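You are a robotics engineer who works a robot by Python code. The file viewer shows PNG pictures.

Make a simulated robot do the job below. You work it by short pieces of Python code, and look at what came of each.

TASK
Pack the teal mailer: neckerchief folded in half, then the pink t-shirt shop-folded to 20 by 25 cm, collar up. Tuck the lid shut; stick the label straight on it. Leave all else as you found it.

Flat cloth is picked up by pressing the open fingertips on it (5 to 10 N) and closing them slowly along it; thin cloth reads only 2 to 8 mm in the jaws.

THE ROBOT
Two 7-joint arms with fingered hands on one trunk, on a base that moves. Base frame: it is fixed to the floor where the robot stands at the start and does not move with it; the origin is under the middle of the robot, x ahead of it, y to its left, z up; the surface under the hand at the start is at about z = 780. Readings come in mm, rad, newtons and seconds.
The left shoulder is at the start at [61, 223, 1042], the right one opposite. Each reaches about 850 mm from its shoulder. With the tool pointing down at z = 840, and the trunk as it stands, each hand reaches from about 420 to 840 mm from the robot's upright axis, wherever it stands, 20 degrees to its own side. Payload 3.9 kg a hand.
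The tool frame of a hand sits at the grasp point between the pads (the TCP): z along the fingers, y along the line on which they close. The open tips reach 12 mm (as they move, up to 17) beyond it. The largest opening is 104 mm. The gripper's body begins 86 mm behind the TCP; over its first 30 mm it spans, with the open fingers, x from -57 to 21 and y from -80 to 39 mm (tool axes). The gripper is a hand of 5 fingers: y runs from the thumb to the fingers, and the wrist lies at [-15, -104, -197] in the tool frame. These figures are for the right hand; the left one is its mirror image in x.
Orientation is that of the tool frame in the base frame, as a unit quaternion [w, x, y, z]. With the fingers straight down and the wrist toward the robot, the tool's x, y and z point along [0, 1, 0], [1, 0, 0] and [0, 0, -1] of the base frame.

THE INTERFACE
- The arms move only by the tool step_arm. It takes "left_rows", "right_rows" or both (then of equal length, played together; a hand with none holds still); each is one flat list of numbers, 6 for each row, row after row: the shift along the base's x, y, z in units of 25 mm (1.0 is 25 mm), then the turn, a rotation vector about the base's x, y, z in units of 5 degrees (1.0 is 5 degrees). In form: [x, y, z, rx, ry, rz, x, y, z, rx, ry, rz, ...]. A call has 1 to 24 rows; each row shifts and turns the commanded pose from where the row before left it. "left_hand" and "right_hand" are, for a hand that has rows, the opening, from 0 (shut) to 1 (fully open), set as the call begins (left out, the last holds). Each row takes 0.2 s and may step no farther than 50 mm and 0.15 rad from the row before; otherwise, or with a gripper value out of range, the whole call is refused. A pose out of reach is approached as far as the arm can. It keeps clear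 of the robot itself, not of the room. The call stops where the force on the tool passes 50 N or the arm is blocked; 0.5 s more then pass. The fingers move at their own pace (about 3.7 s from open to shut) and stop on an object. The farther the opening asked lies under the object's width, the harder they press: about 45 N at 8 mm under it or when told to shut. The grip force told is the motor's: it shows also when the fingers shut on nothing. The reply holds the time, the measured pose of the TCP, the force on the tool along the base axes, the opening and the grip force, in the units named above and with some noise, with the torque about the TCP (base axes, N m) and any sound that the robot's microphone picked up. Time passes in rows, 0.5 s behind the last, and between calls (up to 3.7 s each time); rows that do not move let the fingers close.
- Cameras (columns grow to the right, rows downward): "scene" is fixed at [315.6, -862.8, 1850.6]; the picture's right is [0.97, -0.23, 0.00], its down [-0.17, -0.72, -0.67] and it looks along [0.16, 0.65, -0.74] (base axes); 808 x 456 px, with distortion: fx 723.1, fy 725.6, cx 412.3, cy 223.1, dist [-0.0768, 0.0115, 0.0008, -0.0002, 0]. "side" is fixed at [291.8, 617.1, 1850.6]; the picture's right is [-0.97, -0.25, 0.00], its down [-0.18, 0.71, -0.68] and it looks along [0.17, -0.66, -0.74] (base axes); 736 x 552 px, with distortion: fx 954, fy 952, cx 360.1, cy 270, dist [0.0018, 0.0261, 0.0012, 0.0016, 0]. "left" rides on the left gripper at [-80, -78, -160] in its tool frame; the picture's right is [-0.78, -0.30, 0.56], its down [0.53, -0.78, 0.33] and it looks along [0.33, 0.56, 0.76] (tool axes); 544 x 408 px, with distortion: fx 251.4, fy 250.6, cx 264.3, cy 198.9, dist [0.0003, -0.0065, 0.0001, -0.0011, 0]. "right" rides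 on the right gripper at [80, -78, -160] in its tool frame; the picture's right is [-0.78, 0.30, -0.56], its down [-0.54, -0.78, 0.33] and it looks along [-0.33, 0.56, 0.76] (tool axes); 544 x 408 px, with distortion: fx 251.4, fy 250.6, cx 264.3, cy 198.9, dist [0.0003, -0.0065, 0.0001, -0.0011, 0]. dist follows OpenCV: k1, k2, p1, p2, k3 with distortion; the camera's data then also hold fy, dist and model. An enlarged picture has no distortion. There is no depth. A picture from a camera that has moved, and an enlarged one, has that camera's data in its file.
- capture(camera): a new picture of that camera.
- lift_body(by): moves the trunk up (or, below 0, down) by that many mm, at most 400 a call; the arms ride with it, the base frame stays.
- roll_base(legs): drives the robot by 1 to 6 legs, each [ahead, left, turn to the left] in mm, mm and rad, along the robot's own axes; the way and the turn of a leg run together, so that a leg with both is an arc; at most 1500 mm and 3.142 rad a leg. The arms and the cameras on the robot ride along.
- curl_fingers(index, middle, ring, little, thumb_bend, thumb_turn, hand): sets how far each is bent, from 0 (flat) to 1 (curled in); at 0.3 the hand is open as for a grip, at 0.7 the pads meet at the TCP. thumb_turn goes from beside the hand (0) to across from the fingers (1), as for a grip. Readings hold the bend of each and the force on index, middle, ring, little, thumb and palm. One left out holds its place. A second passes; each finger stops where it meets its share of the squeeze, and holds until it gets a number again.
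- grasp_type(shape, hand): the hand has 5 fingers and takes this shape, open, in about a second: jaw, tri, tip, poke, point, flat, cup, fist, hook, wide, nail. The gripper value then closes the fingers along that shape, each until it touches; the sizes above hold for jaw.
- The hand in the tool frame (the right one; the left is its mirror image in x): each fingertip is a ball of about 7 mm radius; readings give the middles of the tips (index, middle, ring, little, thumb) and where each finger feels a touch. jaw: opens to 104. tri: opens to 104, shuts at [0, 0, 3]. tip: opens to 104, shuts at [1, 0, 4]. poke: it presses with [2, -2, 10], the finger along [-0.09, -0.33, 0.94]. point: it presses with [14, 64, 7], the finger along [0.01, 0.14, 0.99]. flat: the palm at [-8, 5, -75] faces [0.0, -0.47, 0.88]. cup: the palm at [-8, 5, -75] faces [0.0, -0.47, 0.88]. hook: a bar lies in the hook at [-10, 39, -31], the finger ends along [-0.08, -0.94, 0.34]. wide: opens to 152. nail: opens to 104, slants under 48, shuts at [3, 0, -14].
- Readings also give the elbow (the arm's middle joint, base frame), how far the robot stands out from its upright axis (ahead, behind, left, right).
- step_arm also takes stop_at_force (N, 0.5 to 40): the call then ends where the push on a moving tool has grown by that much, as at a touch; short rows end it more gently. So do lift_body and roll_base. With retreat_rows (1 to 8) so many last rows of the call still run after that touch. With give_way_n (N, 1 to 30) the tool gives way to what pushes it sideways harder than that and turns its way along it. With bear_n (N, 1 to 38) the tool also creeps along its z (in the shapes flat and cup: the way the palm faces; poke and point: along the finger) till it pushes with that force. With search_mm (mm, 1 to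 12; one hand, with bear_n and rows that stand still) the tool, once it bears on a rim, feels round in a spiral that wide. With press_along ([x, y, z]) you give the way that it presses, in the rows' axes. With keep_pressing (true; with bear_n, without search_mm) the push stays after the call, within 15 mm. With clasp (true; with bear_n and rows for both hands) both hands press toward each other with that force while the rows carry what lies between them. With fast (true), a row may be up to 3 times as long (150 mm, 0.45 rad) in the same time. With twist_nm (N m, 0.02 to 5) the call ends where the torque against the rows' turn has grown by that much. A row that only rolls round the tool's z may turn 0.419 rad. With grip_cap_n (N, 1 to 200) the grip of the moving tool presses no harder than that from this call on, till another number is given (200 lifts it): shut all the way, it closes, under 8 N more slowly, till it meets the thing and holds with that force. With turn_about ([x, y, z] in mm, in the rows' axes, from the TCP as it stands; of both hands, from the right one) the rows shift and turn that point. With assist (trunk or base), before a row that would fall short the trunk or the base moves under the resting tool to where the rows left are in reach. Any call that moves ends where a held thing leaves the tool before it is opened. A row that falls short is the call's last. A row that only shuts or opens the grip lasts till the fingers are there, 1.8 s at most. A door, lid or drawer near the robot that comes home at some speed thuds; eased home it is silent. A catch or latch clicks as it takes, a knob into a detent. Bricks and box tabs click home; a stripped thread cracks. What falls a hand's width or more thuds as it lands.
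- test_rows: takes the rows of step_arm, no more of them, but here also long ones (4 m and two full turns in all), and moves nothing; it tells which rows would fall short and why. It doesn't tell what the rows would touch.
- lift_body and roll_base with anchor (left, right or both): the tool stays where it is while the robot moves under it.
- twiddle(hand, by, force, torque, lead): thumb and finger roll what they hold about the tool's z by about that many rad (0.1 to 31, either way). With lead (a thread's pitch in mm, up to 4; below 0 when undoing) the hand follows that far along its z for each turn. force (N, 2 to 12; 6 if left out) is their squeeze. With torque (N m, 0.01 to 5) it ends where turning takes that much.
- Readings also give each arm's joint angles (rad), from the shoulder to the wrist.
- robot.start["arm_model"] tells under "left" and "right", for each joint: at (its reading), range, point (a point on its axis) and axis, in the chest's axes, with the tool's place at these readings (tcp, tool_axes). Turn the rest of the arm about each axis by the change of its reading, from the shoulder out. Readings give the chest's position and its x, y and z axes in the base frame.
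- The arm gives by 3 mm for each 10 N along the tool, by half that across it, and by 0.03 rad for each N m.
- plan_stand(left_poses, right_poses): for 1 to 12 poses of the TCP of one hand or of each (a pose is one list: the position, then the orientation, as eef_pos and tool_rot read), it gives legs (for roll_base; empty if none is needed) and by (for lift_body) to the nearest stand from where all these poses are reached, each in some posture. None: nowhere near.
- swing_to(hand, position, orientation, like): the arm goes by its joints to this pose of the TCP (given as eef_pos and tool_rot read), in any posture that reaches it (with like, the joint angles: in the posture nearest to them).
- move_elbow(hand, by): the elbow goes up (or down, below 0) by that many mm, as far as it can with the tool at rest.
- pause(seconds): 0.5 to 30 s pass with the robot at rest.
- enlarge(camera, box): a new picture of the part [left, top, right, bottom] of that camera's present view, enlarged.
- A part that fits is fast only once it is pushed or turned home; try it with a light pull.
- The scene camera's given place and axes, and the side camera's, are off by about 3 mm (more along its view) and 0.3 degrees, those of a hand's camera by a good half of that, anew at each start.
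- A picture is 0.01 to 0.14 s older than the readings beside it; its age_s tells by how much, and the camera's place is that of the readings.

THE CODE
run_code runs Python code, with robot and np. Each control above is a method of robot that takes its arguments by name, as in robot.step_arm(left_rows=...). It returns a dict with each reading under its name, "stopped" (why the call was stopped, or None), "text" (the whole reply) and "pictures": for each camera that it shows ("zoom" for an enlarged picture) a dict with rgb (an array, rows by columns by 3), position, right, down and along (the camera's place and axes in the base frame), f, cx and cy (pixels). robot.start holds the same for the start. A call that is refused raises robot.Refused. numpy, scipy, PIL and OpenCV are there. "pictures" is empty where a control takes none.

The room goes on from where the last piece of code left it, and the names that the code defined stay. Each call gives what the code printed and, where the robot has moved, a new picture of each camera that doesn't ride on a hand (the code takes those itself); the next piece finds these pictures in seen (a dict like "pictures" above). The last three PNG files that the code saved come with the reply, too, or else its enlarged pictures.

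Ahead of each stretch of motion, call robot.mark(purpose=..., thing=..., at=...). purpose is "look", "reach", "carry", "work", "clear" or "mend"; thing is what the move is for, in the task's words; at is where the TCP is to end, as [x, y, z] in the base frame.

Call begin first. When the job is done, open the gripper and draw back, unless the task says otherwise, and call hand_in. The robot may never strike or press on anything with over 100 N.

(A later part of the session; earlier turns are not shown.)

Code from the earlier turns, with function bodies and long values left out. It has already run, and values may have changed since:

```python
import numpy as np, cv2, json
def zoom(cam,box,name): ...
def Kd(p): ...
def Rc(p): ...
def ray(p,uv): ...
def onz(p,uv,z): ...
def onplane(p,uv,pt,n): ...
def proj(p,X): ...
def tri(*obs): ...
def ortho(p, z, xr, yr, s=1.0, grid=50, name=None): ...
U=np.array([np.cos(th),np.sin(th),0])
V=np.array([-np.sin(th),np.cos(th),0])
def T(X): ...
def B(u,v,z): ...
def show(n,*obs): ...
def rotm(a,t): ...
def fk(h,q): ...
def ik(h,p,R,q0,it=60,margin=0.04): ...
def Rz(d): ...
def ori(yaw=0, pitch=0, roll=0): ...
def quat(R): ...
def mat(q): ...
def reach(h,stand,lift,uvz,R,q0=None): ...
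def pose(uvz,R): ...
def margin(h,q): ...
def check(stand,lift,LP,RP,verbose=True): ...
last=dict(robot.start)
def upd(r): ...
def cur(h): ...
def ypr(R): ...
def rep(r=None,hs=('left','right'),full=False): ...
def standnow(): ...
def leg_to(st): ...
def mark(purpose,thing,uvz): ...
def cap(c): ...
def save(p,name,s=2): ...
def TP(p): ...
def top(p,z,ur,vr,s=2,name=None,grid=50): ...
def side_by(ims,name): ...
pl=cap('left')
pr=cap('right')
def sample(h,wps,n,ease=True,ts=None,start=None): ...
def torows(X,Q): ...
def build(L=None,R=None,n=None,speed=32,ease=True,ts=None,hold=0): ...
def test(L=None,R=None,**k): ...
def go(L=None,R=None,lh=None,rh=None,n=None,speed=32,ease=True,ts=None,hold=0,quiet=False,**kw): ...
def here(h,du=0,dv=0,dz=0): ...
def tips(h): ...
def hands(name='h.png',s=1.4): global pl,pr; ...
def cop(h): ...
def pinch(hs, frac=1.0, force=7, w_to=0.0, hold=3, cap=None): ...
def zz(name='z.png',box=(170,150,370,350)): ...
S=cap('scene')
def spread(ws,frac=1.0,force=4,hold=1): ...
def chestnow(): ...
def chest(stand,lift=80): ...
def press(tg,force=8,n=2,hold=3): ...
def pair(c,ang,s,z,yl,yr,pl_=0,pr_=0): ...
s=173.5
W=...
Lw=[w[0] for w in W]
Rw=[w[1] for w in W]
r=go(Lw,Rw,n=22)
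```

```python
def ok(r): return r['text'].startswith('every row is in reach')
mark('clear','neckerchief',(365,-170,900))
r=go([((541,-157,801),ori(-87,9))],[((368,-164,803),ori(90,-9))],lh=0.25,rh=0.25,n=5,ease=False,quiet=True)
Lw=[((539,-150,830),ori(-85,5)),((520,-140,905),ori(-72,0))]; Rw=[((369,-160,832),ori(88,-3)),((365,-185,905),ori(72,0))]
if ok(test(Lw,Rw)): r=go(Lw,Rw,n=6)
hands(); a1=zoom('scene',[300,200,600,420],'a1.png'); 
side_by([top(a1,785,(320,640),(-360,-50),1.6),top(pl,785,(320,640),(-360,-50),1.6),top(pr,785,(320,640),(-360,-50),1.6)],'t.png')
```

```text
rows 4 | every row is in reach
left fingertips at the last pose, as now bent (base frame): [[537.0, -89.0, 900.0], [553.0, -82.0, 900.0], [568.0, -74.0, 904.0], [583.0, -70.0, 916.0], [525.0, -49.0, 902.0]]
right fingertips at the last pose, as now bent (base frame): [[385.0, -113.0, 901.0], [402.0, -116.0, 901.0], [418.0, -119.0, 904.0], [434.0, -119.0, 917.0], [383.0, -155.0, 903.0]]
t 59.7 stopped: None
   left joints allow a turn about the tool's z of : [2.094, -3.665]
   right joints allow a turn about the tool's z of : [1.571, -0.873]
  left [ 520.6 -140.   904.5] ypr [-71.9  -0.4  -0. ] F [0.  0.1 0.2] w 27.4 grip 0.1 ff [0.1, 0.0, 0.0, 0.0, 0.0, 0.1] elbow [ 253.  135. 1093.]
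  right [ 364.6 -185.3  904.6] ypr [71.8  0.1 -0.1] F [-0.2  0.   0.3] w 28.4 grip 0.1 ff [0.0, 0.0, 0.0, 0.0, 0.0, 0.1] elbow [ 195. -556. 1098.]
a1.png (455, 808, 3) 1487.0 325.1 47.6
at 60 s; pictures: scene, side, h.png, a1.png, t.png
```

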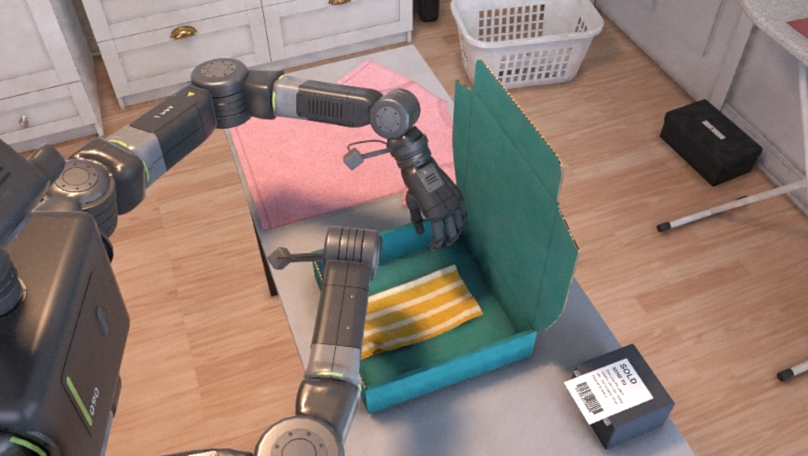

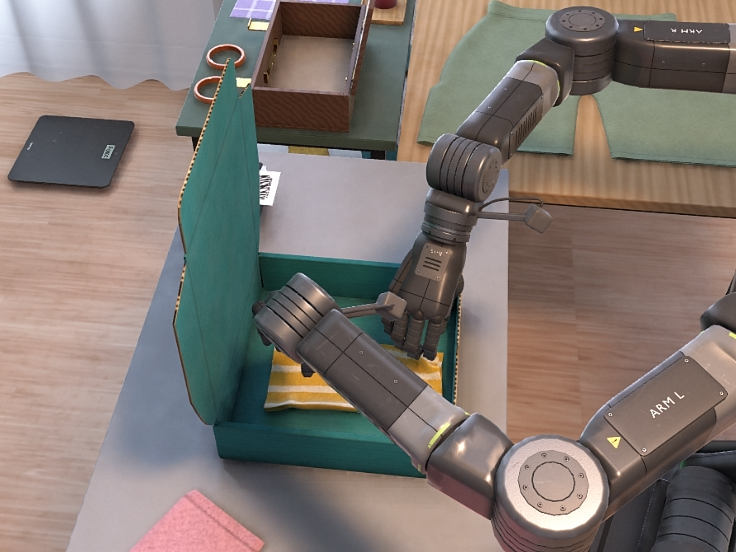

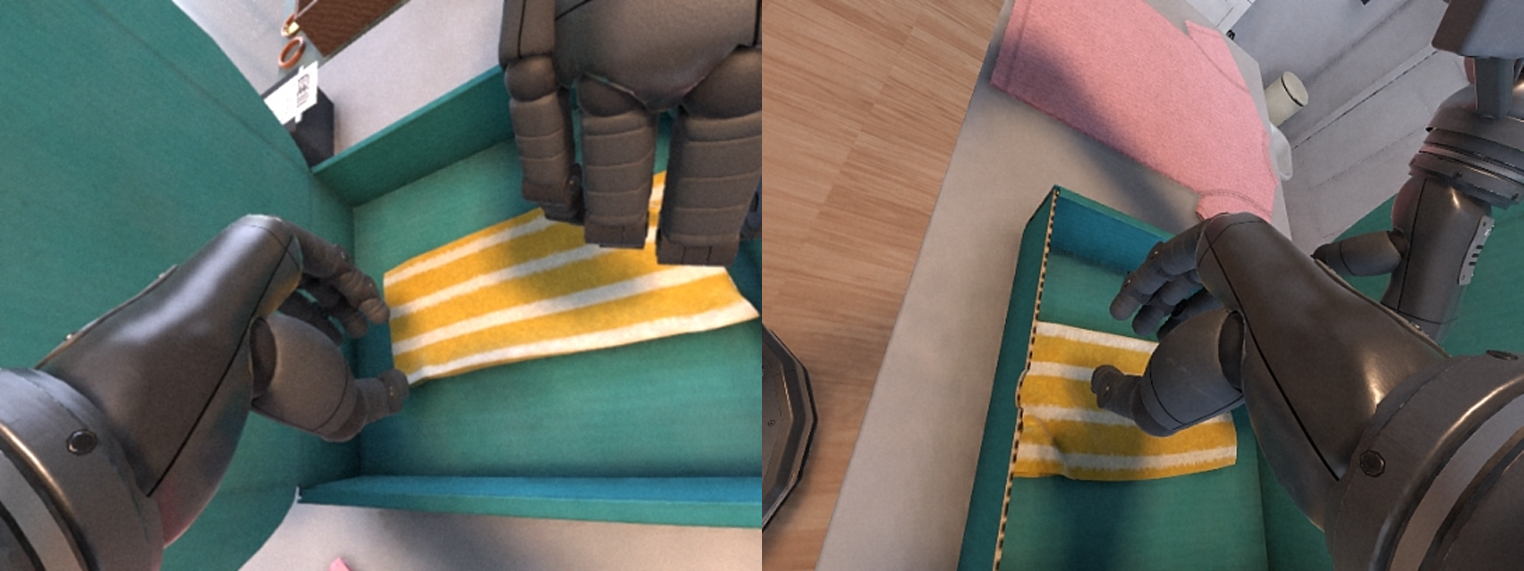

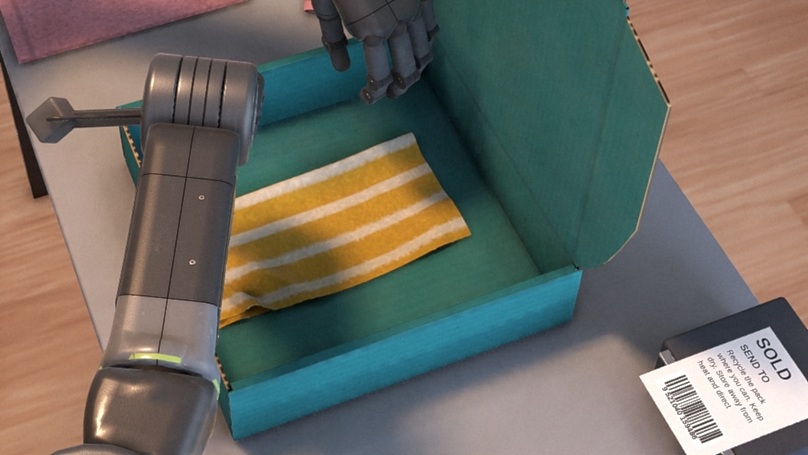

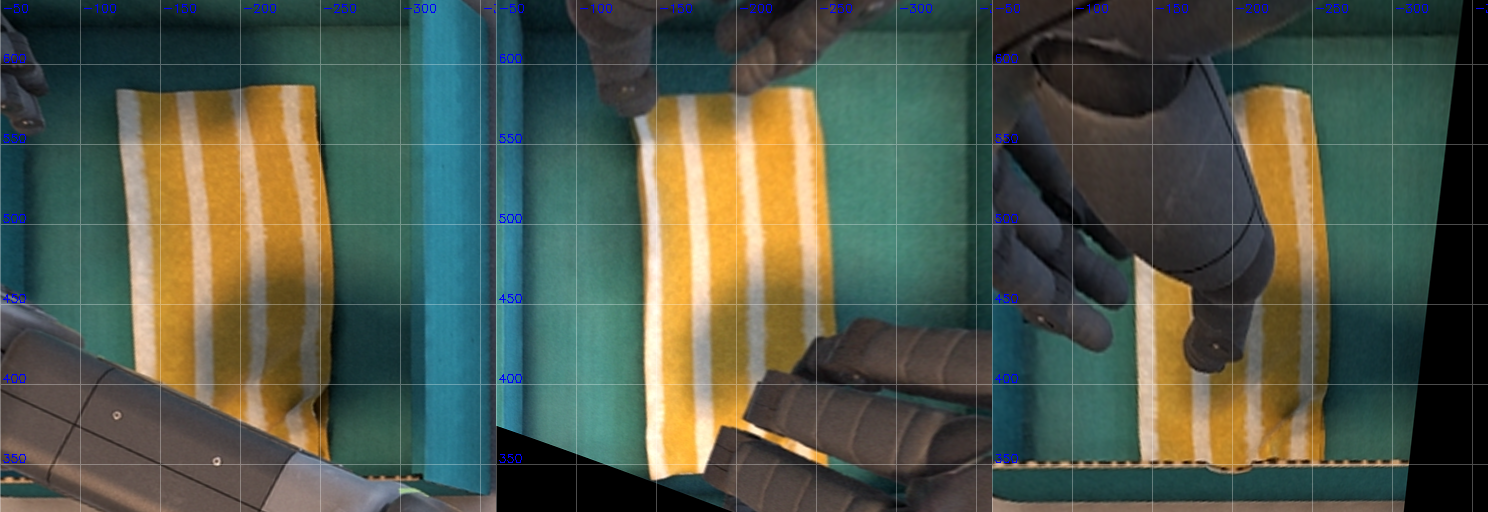

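```python
side_by([top(S,783,(230,800),(-40,600),1.15),top(pr,783,(230,800),(-40,600),1.15)],'t.png')
print('leg foot',T(onz(S,(274,294),0)),T(onz(pr,(0,0),0)))
def lean(R,a): return rotm(U,-np.radians(a))@R     # a>0: the wrist leans to the left (+v)
def tilt(R,a): return rotm(V,-np.radians(a))@R     # a>0: the wrist leans back toward the robot
def mirror(w):
    M=np.eye(3)-2*np.outer(V,V); (u,v,z),R=w; return ((u,554-v,z),M@R@np.diag([-1,1,1]))
far=[((605,35,792),ori(-25)),((605,177,920),ori(0,12)),((605,319,803),lean(ori(5,25),10))]
near=[((305,107,792),ori(-8)),((305,177,860),lean(ori(-8),20)),((305,240,815),lean(ori(-8),40))]
A_r=[((300,212,795),ori(35)),((500,212,1000),ori(30)),((712,212,815),ori(28,10)),((550,205,800),ori(25))]
RP=far+[mirror(w) for w in near]+A_r; LP=[mirror(w) for w in RP]
for u in (-100,-70,-40,-10):
    for lift in (0,40,80,140):
        print(u,lift,''.join('#' if (lambda b:b[1]<1.5 and b[2]<1)(reach('right',(u,277,0),lift,*w)) else '.' for w in RP))
check((-40,277,0),80,[],RP)
r=robot.plan_stand(left_poses=[pose(*a) for a in LP],right_poses=[pose(*a) for a in RP]); print(r['text'])
```

```text
leg foot [287.2 545.4   0. ] [-331.5  858.2    0. ]
-100 0 ########.#
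-100 40 ########.#
-100 80 ########.#
-100 140 ########.#
-70 0 ##########
-70 40 ##########
-70 80 ########.#
-70 140 ########.#
-40 0 #####..###
-40 40 ##########
-40 80 ##########
-40 140 ########.#
-10 0 #####..###
-10 40 #####..###
-10 80 ##########
-10 140 ########.#
right (605, 35, 792) err 0.0 0.0 [ 0.95  0.42 -0.74  1.27  0.29 -1.38  0.94] elbow [234. -65. 944.] wrist [504.  66. 989.]
right (605, 177, 920) err 0.0 0.0 [ 1.09  0.34 -0.84  1.53  0.35 -1.4   0.77] elbow [266. -38. 975.] wrist [ 462.  162. 1091.]
right (605, 319, 803) err 0.0 0.0 [ 0.93  0.01 -1.06  1.22 -0.21 -1.12  0.95] elbow [246.  71. 921.] wrist [429. 312. 941.]
right (305, 447, 792) err 0.0 0.0 [ 0.77 -0.17 -1.34  1.72  0.03 -1.82  1.25] elbow [200. 132. 887.] wrist [204. 418. 989.]
right (305, 377, 860) err 0.0 0.0 [ 0.69  0.13 -1.12  2.2   0.14 -1.72  1.28] elbow [187.  31. 866.] wrist [ 204.  282. 1035.]
right (305, 314, 815) err 0.0 0.0 [ 0.19  0.41 -0.76  2.29  0.23 -1.08  1.08] elbow [ 41. -61. 826.] wrist [204. 165. 947.]
right (300, 212, 795) err 0.0 0.0 [ 0.5   0.62 -0.9   2.35  0.43 -1.45  0.57] elbow [ 116. -122.  882.] wrist [223. 140. 992.]
right (500, 212, 1000) err 0.1 0.0 [ 1.25  0.4  -0.78  1.73  0.92 -1.63  0.42] elbow [ 280.  -59. 1022.] wrist [ 417.  147. 1197.]
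right (712, 212, 815) err 0.2 0.0 [ 1.29  0.   -0.76  0.39  0.96 -0.71 -0.35] elbow [ 304.   69. 1027.] wrist [598. 134. 991.]
right (550, 205, 800) err 0.2 0.0 [ 0.93  0.36 -0.86  1.46  0.64 -1.21  0.34] elbow [236. -46. 935.] wrist [462. 147. 997.]
legs: None
by: None
at 60 s; pictures: scene, side, t.png
```

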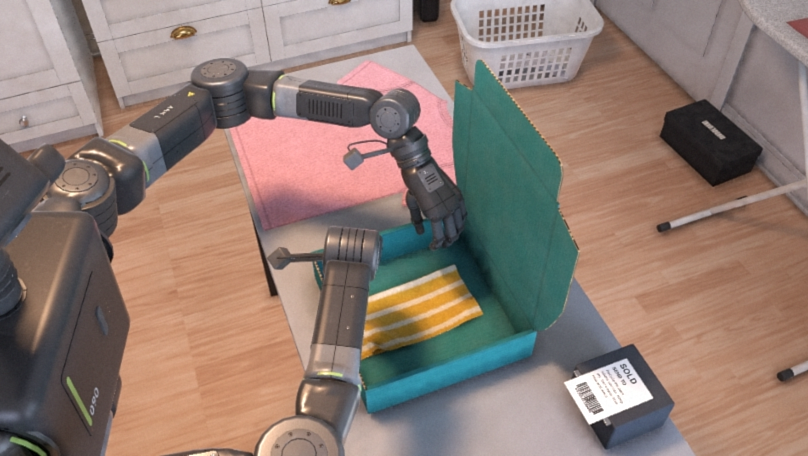

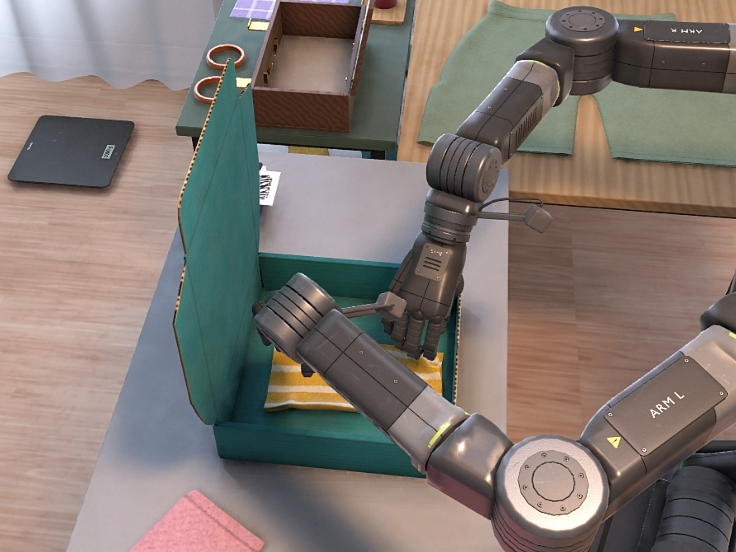

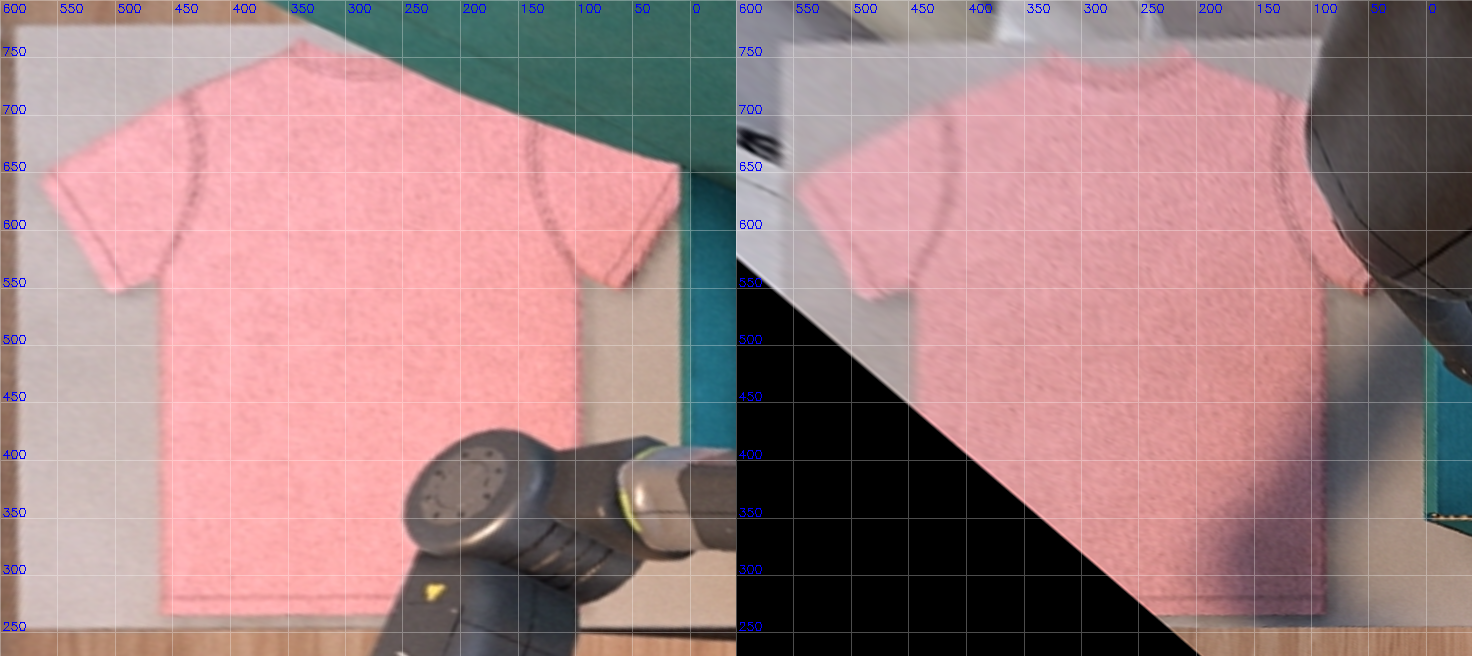

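```python
def stand_for(LP,RP):
    a={}
    if LP:a['left_poses']=[pose(*w) for w in LP]
    if RP:a['right_poses']=[pose(*w) for w in RP]
    r=robot.plan_stand(**a)
    if r.get('legs') is None: return None
    x,y,hd=last['robot x, y, heading']
    for a_,b_,t in r['legs']:
        M=np.eye(2) if abs(t)<1e-6 else np.array([[np.sin(t),-(1-np.cos(t))],[1-np.cos(t),np.sin(t)]])/t
        d=Rz(np.degrees(hd))[:2,:2]@M@np.array([a_,b_]); x+=d[0];y+=d[1];hd+=t
    return T([x,y,0])[:2],round(np.degrees(hd)-7.8,1),r['by']
print('right fold',stand_for(near,far))
print('left fold',stand_for([mirror(w) for w in far],[mirror(w) for w in near]))
print('both',stand_for(near+[mirror(w) for w in far],far+[mirror(w) for w in near]))
print('A',stand_for([mirror(w) for w in A_r],A_r))
print('near only',stand_for(near,[mirror(w) for w in near]))
print('far only',stand_for([mirror(w) for w in far],far))
```

```text
right fold (array([ 23.4, 304.3]), np.float64(-3.2), 0.0)
left fold (array([-47.9, 327.8]), np.float64(-18.2), 0.0)
both (array([ 71.1, 209.6]), np.float64(11.8), 100.0)
A (array([165.8, 257.4]), np.float64(-3.2), 100.0)
near only (array([-47.9, 327.8]), np.float64(-18.2), 0.0)
far only (array([ 94.6, 280.9]), np.float64(-18.2), 0.0)
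at 60 s; pictures: scene, side
```

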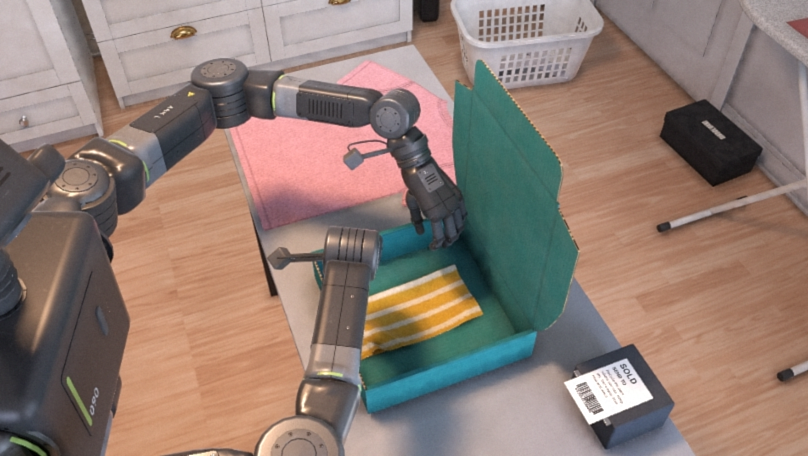

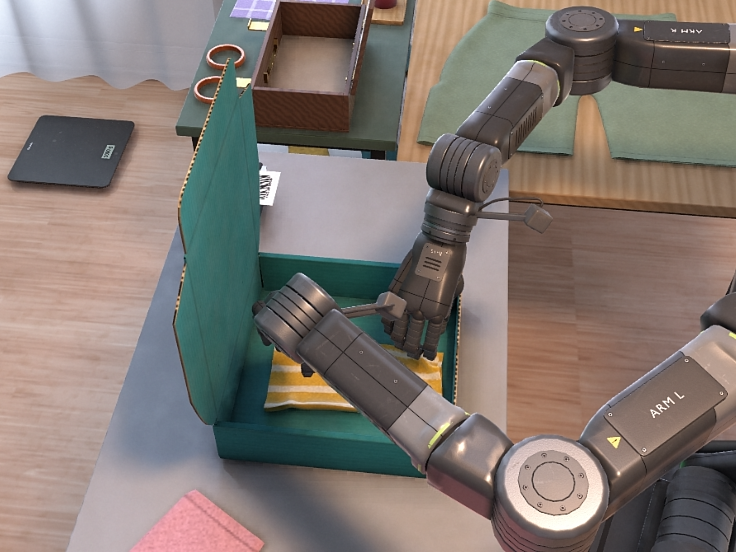

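```python
def mapw(w,st):
    s0=standnow(); Rr=Rz(s0[2]-st[2]); P=B(s0[0],s0[1],0)+Rr@(B(*w[0])-B(st[0],st[1],0)); return (tuple(T(P)),Rr@w[1])
def testw(L=None,R=None,st=None,per=None,short=True):
    a={}
    for h,W in(('left',L),('right',R)):
        if W is None: continue
        if st is not None: W=[mapw(w,st) for w in W]
        k=per or max(1,24//len(W))
        X,Q=sample(h,W,k*len(W),False,list(range(1,len(W)+1))); a[h+'_rows']=torows(X,Q)
    r=robot.test_rows(**a); txt='\n'.join(l for l in r['text'].split('\n') if 'fingertips at' not in l); print('per',k,'|',txt[:600]); return r
for st in [(-70,277,0),(-40,277,0),(-10,277,0),(-60,220,0),(-50,280,-12)]:
    print(st)
    Ln=[((330,330,900),ori(-30))]+near; Rn=[((520,80,900),ori(10))]+far
    testw(Ln,Rn,st)
    testw([mirror(w) for w in [((330,180,900),ori(40))]+A_r[:3]],[((330,180,900),ori(40))]+A_r[:3],st)
```

```text
(-70, 277, 0)
per 6 | every row is in reach
per 6 | left hand would fall short: row 24 (row 24: the arm is stretched; short by 34.0 mm and 0.017 rad; the last pose is in reach with the trunk moved by -150.0 mm; with assist the robot looks for a place from which the rows are in reach)
right hand would fall short: row 24 (row 24: the arm is stretched; short by 31.0 mm and 0.017 rad; the last pose is in reach with the trunk moved by -150.0 mm; with assist the robot looks for a place from which the rows are in reach)
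(-40, 277, 0)
per 6 | every row is in reach
per 6 | every row is in reach
(-10, 277, 0)
per 6 | every row is in reach
per 6 | right hand would fall short: row 8 (row 8: joint 4 at its end (1 is at the shoulder); short by 11.0 mm and 0.017 rad; another posture of the arm reaches the last pose; with assist the robot looks for a place from which the rows are in reach)
(-60, 220, 0)
per 6 | every row is in reach
per 6 | left hand would fall short: row 24 (row 24: the arm is stretched; short by 10.0 mm and 0.0 rad; the last pose is in reach with the trunk moved by -100.0 mm; with assist the robot looks for a place from which the rows are in reach)
right hand would fall short: row 24 (row 24: the arm is stretched; short by 31.0 mm and 0.017 rad; the last pose is in reach with the trunk moved by -150.0 mm; with assist the robot looks for a place from which the rows are in reach)
(-50, 280, -12)
per 6 | every row is in reach
per 6 | left hand would fall short: row 7, 8, 9 (row 7: joint 4 at its end (1 is at the shoulder); short by 15.0 mm and 0.017 rad; another posture of the arm reaches the last pose; with assist the robot looks for a place from which the rows are in reach)
right hand would fall short: row 23, 24 (row 23: the arm is stretched; short by 8.0 mm and 0.0 rad; the last pose is in reach with the trunk moved by -200.0 mm; with assist the robot looks for a place from which the rows are in reach)
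at 60 s; pictures: scene, side
```

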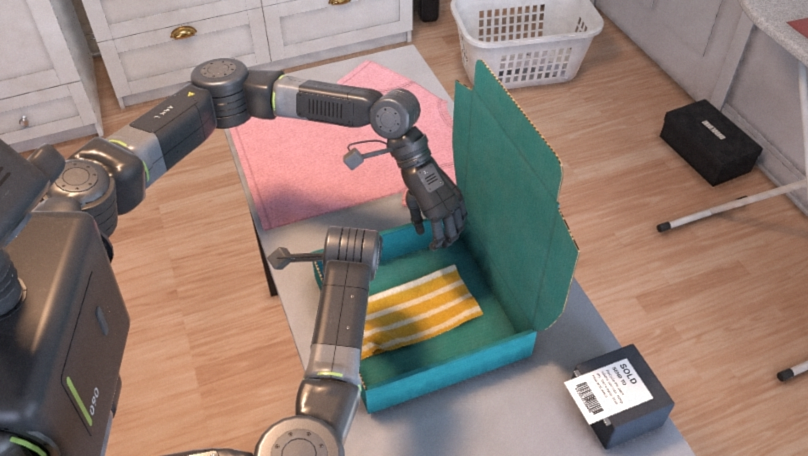

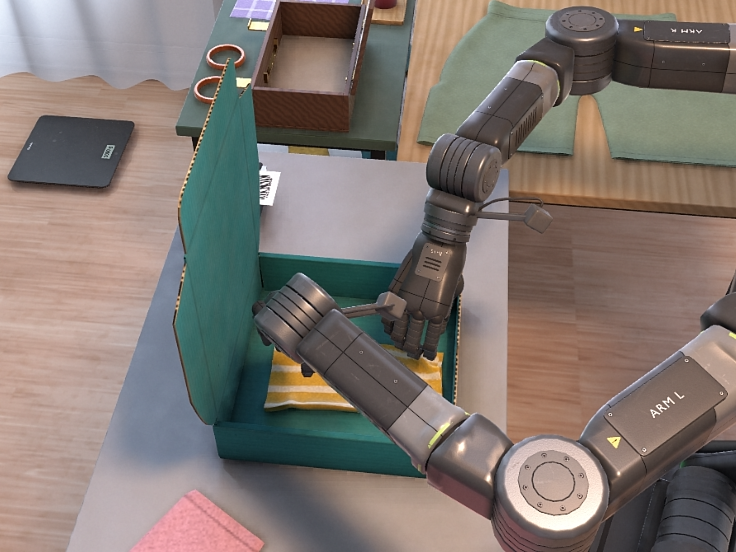

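```python
mark('reach','pink t-shirt',(605,519,792))
leg=leg_to((-35,275,0)); print(leg)
r=upd(robot.roll_base(legs=[leg])); rep(r); print(standnow(),last['stands out'])
hands(); 
side_by([top(pl,783,(230,800),(20,620),1.2),top(pr,783,(230,800),(20,620),1.2)],'t.png')
```

```text
[-32.122900042544465, 568.5154340035882, 0.3181356816555577]
t 63.8 stopped: None
  left [501.  609.7 904.5] ypr [-53.8  -0.4   0. ] F [ 0.3 -0.   0.2] w 27.4 grip 0.1 ff [0.1, 0.0, 0.0, 0.0, 0.0, 0.0] elbow [ 160.  786. 1093.]
  right [367.1 517.9 904.4] ypr [90.   0.1 -0.1] F [-0.3  0.5  0.3] w 28.4 grip 0.1 ff [0.0, 0.1, 0.0, 0.0, 0.1, 0.0] elbow [ 322.  112. 1097.]
(np.float64(-33.4), np.float64(282.9), np.float64(-0.0)) [600.0, 400.0, 580.0, 280.0]
at 64 s; pictures: scene, side, h.png, t.png
```

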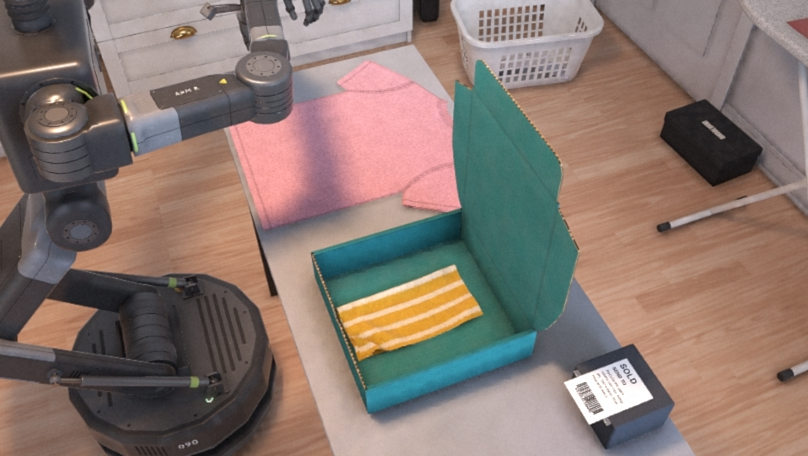

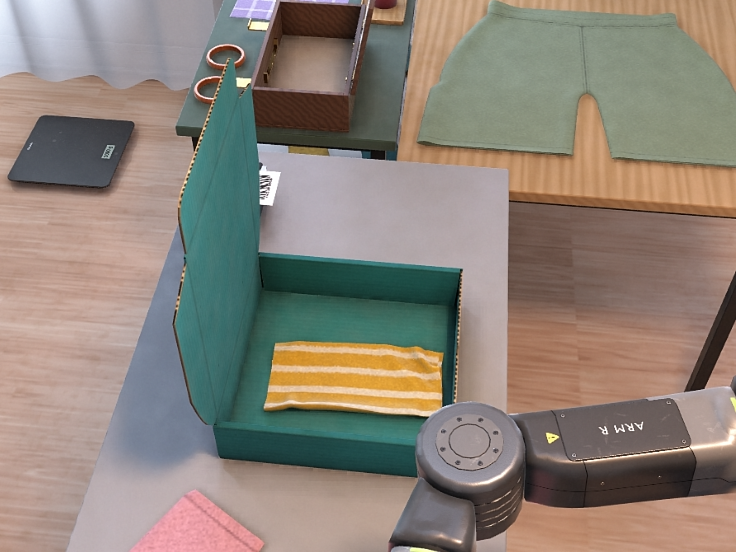

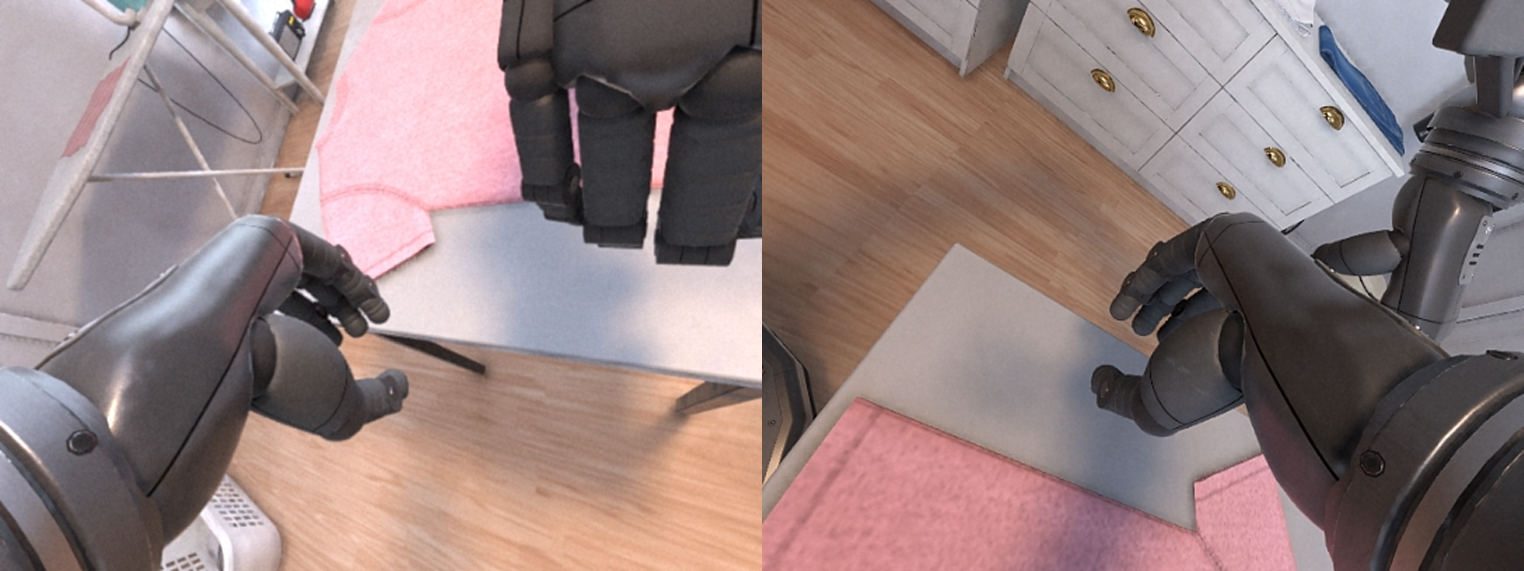

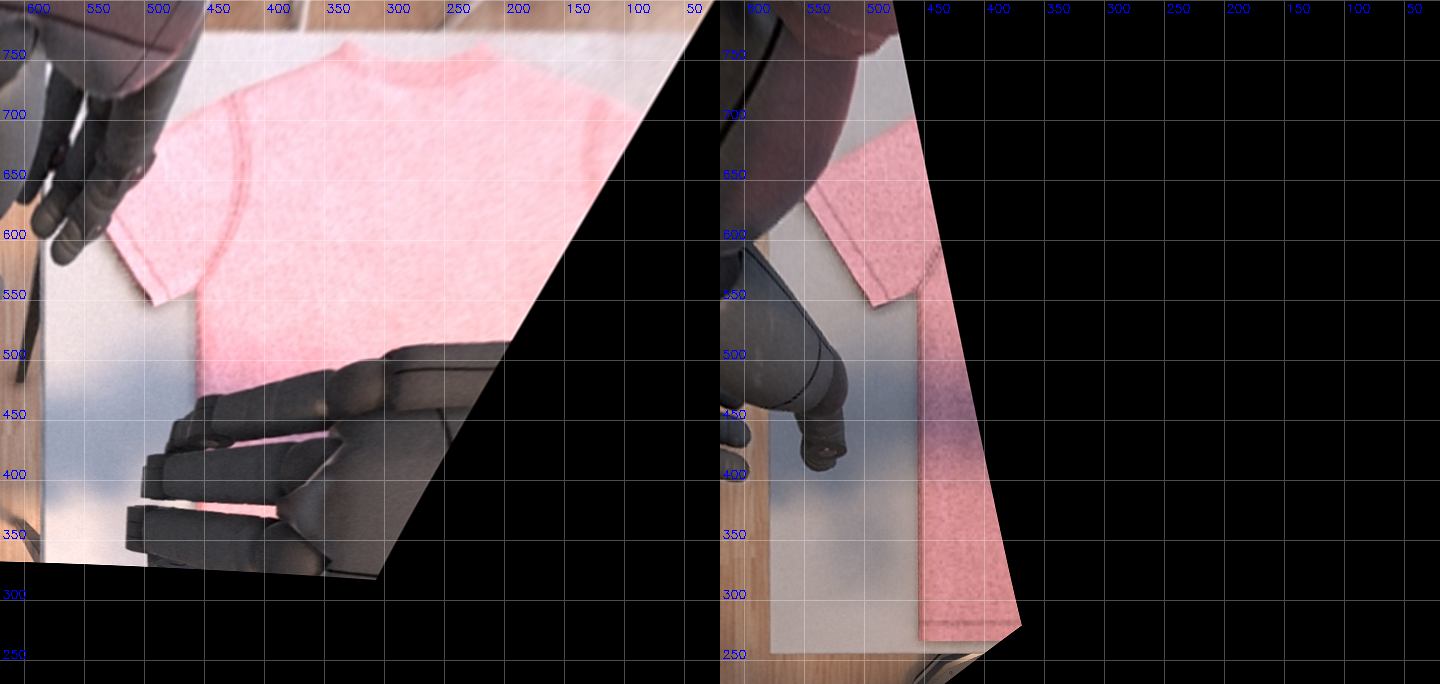

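```python
Lw=[((575,560,860),ori(-5)),((612,520,820),ori(28)),((615.5,516.5,804),ori(32,-0.4))]
Rw=[((335,475,860),ori(40)),((313,445,820),ori(7)),((311,441.5,804),ori(3,-0.4))]
def sidepath(g,vf,ths,yaw0,yaw1,lean1,tilt1,sg,k=0.88,z0=793,z1=808,slack=6,ks=None):
    r=abs(g[1]-vf); W=[]
    for t in ths:
        f=t/180; a=np.radians(t)
        v=vf+sg*(r-slack*f)*np.cos(a); z=z0+(z1-z0)*f+k*r*np.sin(a)
        W.append(((g[0],v,z),tilt(lean(ori(yaw0+(yaw1-yaw0)*f),-sg*lean1*f),tilt1*f)))
    return W
ths=[25,55,90,125,155,180]
Lf=sidepath((615.5,516.5),374.5,ths,32,-10,15,20,1); Rf=sidepath((332,442.5),374.5,ths,3,3,40,0,1,z1=812)
testw(Lw+Lf,Rw+Rf)
mark('reach','pink t-shirt',(615.5,516.5,793))
if ok(test(Lw,Rw)): r=go(Lw,Rw,lh=0.43,rh=0.43,ts=[2,3.6,4.3],n=12)
hands()
side_by([top(pl,783,(480,720),(400,600),3,grid=20),top(pr,783,(240,480),(330,530),3,grid=20)],'t.png'); print(tips('left'),tips('right'))
```

```text
per 2 | every row is in reach
rows 17 | every row is in reach
left fingertips at the last pose, as now bent (base frame): [[559.0, 603.0, 800.0], [549.0, 617.0, 800.0], [537.0, 629.0, 804.0], [530.0, 643.0, 816.0], [523.0, 581.0, 801.0]]
right fingertips at the last pose, as now bent (base frame): [[267.0, 489.0, 800.0], [270.0, 472.0, 800.0], [273.0, 456.0, 803.0], [279.0, 441.0, 816.0], [228.0, 475.0, 802.0]]
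t 68.5 stopped: None
   left joints allow a turn about the tool's z of : [1.745, -1.047]
   right joints allow a turn about the tool's z of : [0.698, -3.142]
  left [615.  515.7 804.1] ypr [32.  -0.8  0. ] F [0.  0.3 0.2] w 44.6 grip 0.1 ff [0.1, 0.0, 0.0, 0.0, 0.1, 0.0] elbow [ 279.  654. 1045.]
  right [311.1 441.2 804.6] ypr [ 3.1 -0.4 -0.2] F [-0.7  0.3 -0.1] w 45.0 grip 0.0 ff [0.0, 0.0, 0.1, 0.0, 0.1, 0.1] elbow [288. 128. 987.]
[[643.1 525.9 799.6]
 [632.6 540.  799.7]
 [626.  555.5 803.6]
 [620.2 569.8 815.6]
 [589.6 499.2 801.7]] [[339.6 448.6 800.5]
 [342.9 431.8 800.4]
 [343.  415.  803.7]
 [344.2 400.1 816.8]
 [281.8 439.5 803.1]]
at 68 s; pictures: scene, side, h.png, t.png
```

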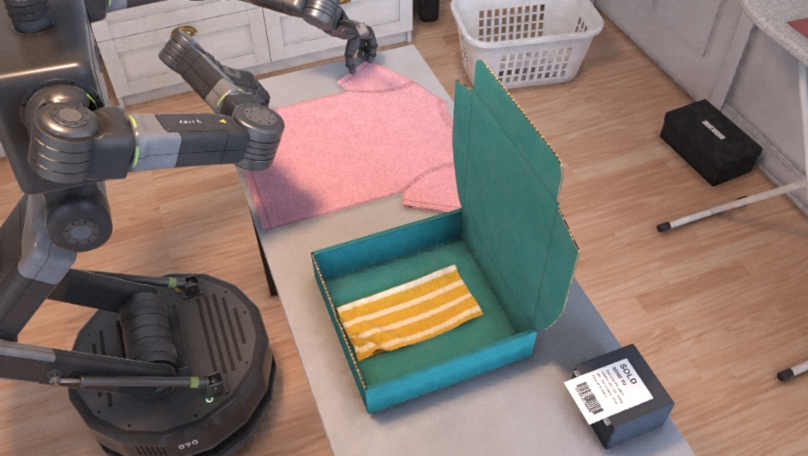

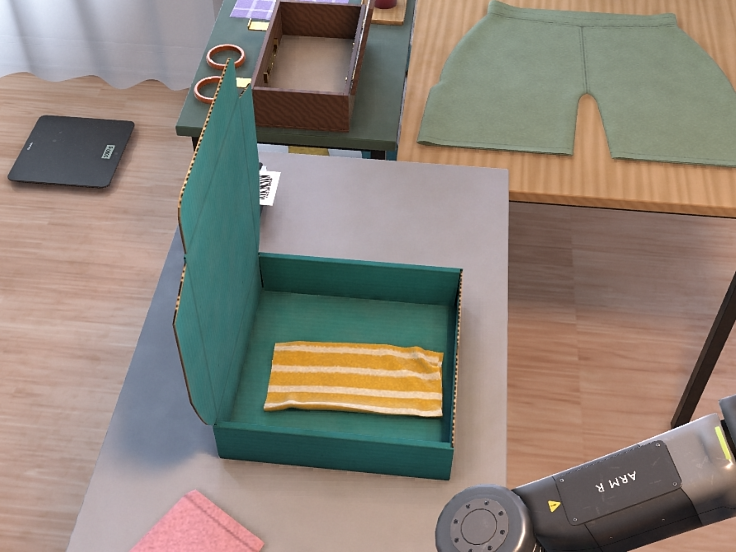

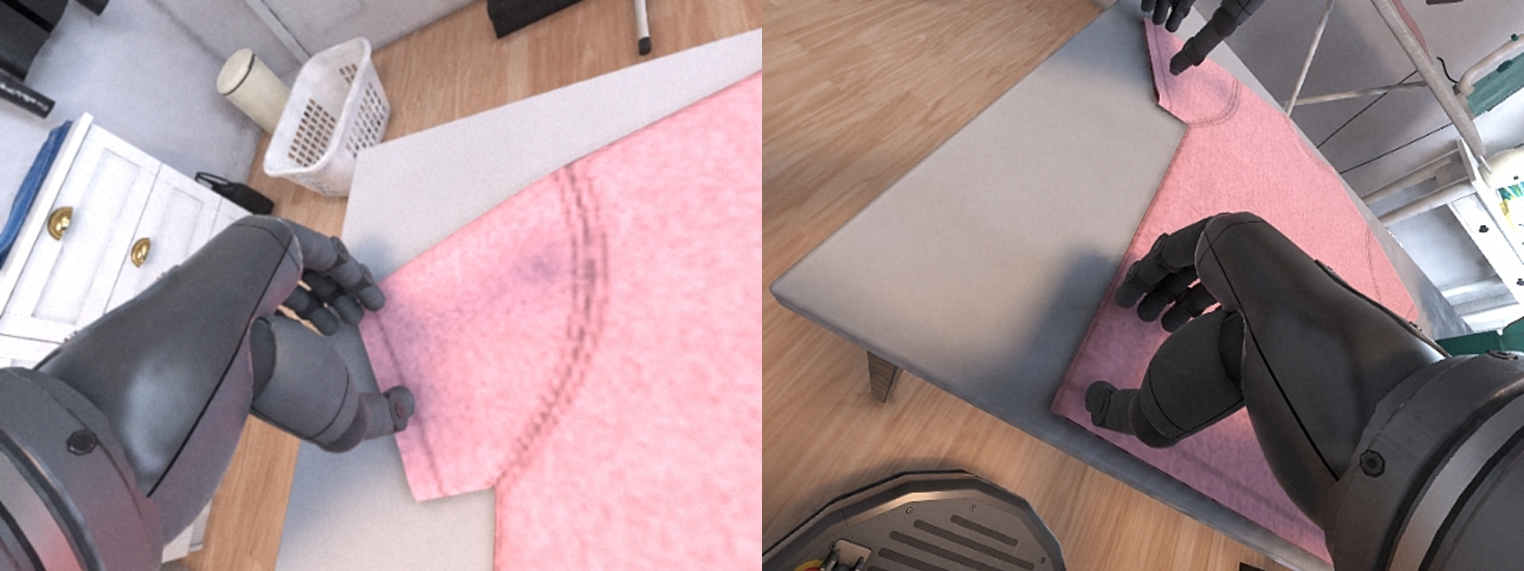

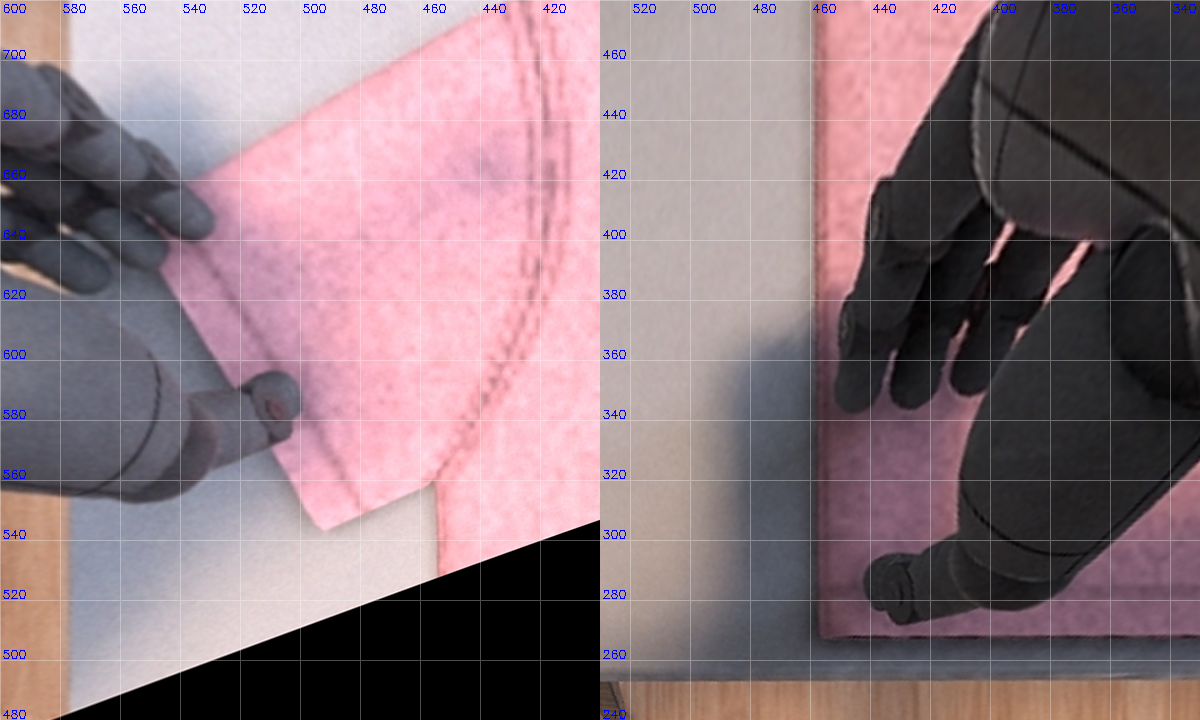

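```python
r=go([((615,516.5,796.5),ori(32,-0.3))],[((312.5,442.5,796.5),ori(3,-0.3))],n=2,ease=False,quiet=True)
r=upd(robot.step_arm(left_rows=[0]*6*3,right_rows=[0]*6*3,bear_n=8)); rep(r); cop('left');cop('right')
```

```text
t 70.5 stopped: None
   left_mean force : [0.22, 0.32, 4.04]
   right_mean force : [-0.05, -0.27, 5.0]
   left joints allow a turn about the tool's z of : [1.745, -1.047]
   right joints allow a turn about the tool's z of : [0.698, -2.967]
  left [615.9 516.4 792.8] ypr [32.   0.4 -0.1] F [-0.3  1.   8.1] w 43.2 grip 0.1 ff [0.0, 0.0, 0.0, 0.1, 0.1, 0.0] elbow [ 278.  651. 1039.]
  right [312.8 442.4 792.7] ypr [ 3.1 -0.1  0.2] F [ 0.2 -0.3  9.4] w 44.3 grip 0.1 ff [0.0, 0.1, 0.0, 0.1, 0.1, 0.0] elbow [285. 128. 981.]
left tool F [ 1.   0.4 -8.1] tool T [-0.087  0.058 -0.039] centre of pressure x,y [ 5.8 10.2]
right tool F [-0.3  0.1 -9.4] tool T [ 0.05  -0.102  0.04 ] centre of pressure x,y [-10.5  -5.5]
at 71 s; pictures: scene, side
```

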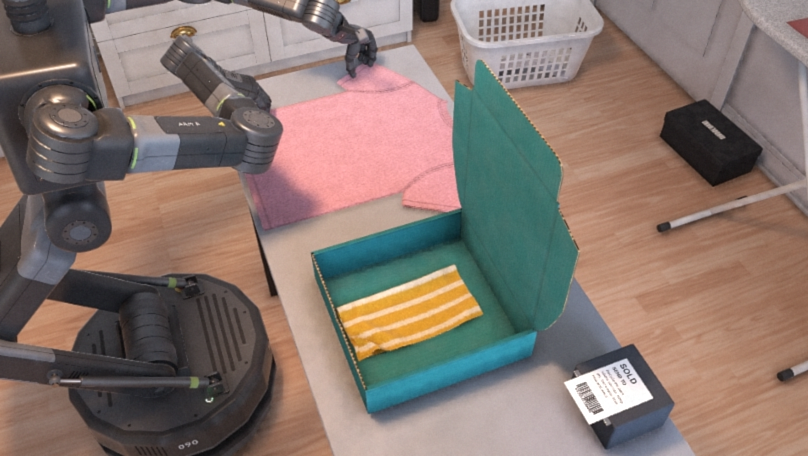

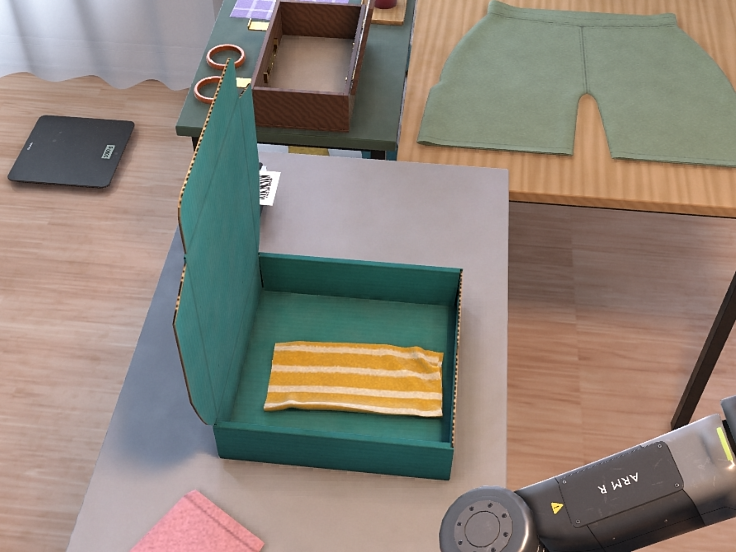

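```python
mark('work','pink t-shirt',(615,238,808))
r=pinch(['left','right'],frac={'left':0,'right':1},force=8,cap=15); print(last['left_fingertips'],last['right_fingertips'])
hands(); zz(box=(190,170,370,305));
```

```text
t 73.3 stopped: None
   left_mean force : [-0.29, -1.13, 8.21]
   right_mean force : [-0.48, 0.14, 8.04]
   left joints allow a turn about the tool's z of : [1.745, -1.047]
   right joints allow a turn about the tool's z of : [0.698, -2.793]
  left [616.2 514.6 793. ] ypr [31.9  0.1 -0.2] F [-0.7 -1.5  7.4] w 0.0 grip 14.9 ff [0.0, 0.0, 0.0, 0.0, 0.0, 0.1] elbow [ 279.  651. 1039.]
  right [332.4 444.2 793.1] ypr [ 3.1 -0.2  0.3] F [-0.9  0.4  7.6] w 0.0 grip 15.0 ff [0.0, 0.0, 0.1, 0.0, 0.1, 0.2] elbow [288. 124. 985.]
[[-4.9, 2.9, 4.0], [11.5, 2.7, 4.1], [27.7, 0.1, 0.9], [43.6, 2.2, -12.3], [2.2, -12.0, 3.4]] [[6.0, 3.8, 3.4], [-10.9, 4.9, 3.2], [-27.8, -0.6, 0.5], [-43.2, 0.9, -12.4], [-1.0, -9.8, 4.2]]
at 73 s; pictures: scene, side, h.png, z.png
```

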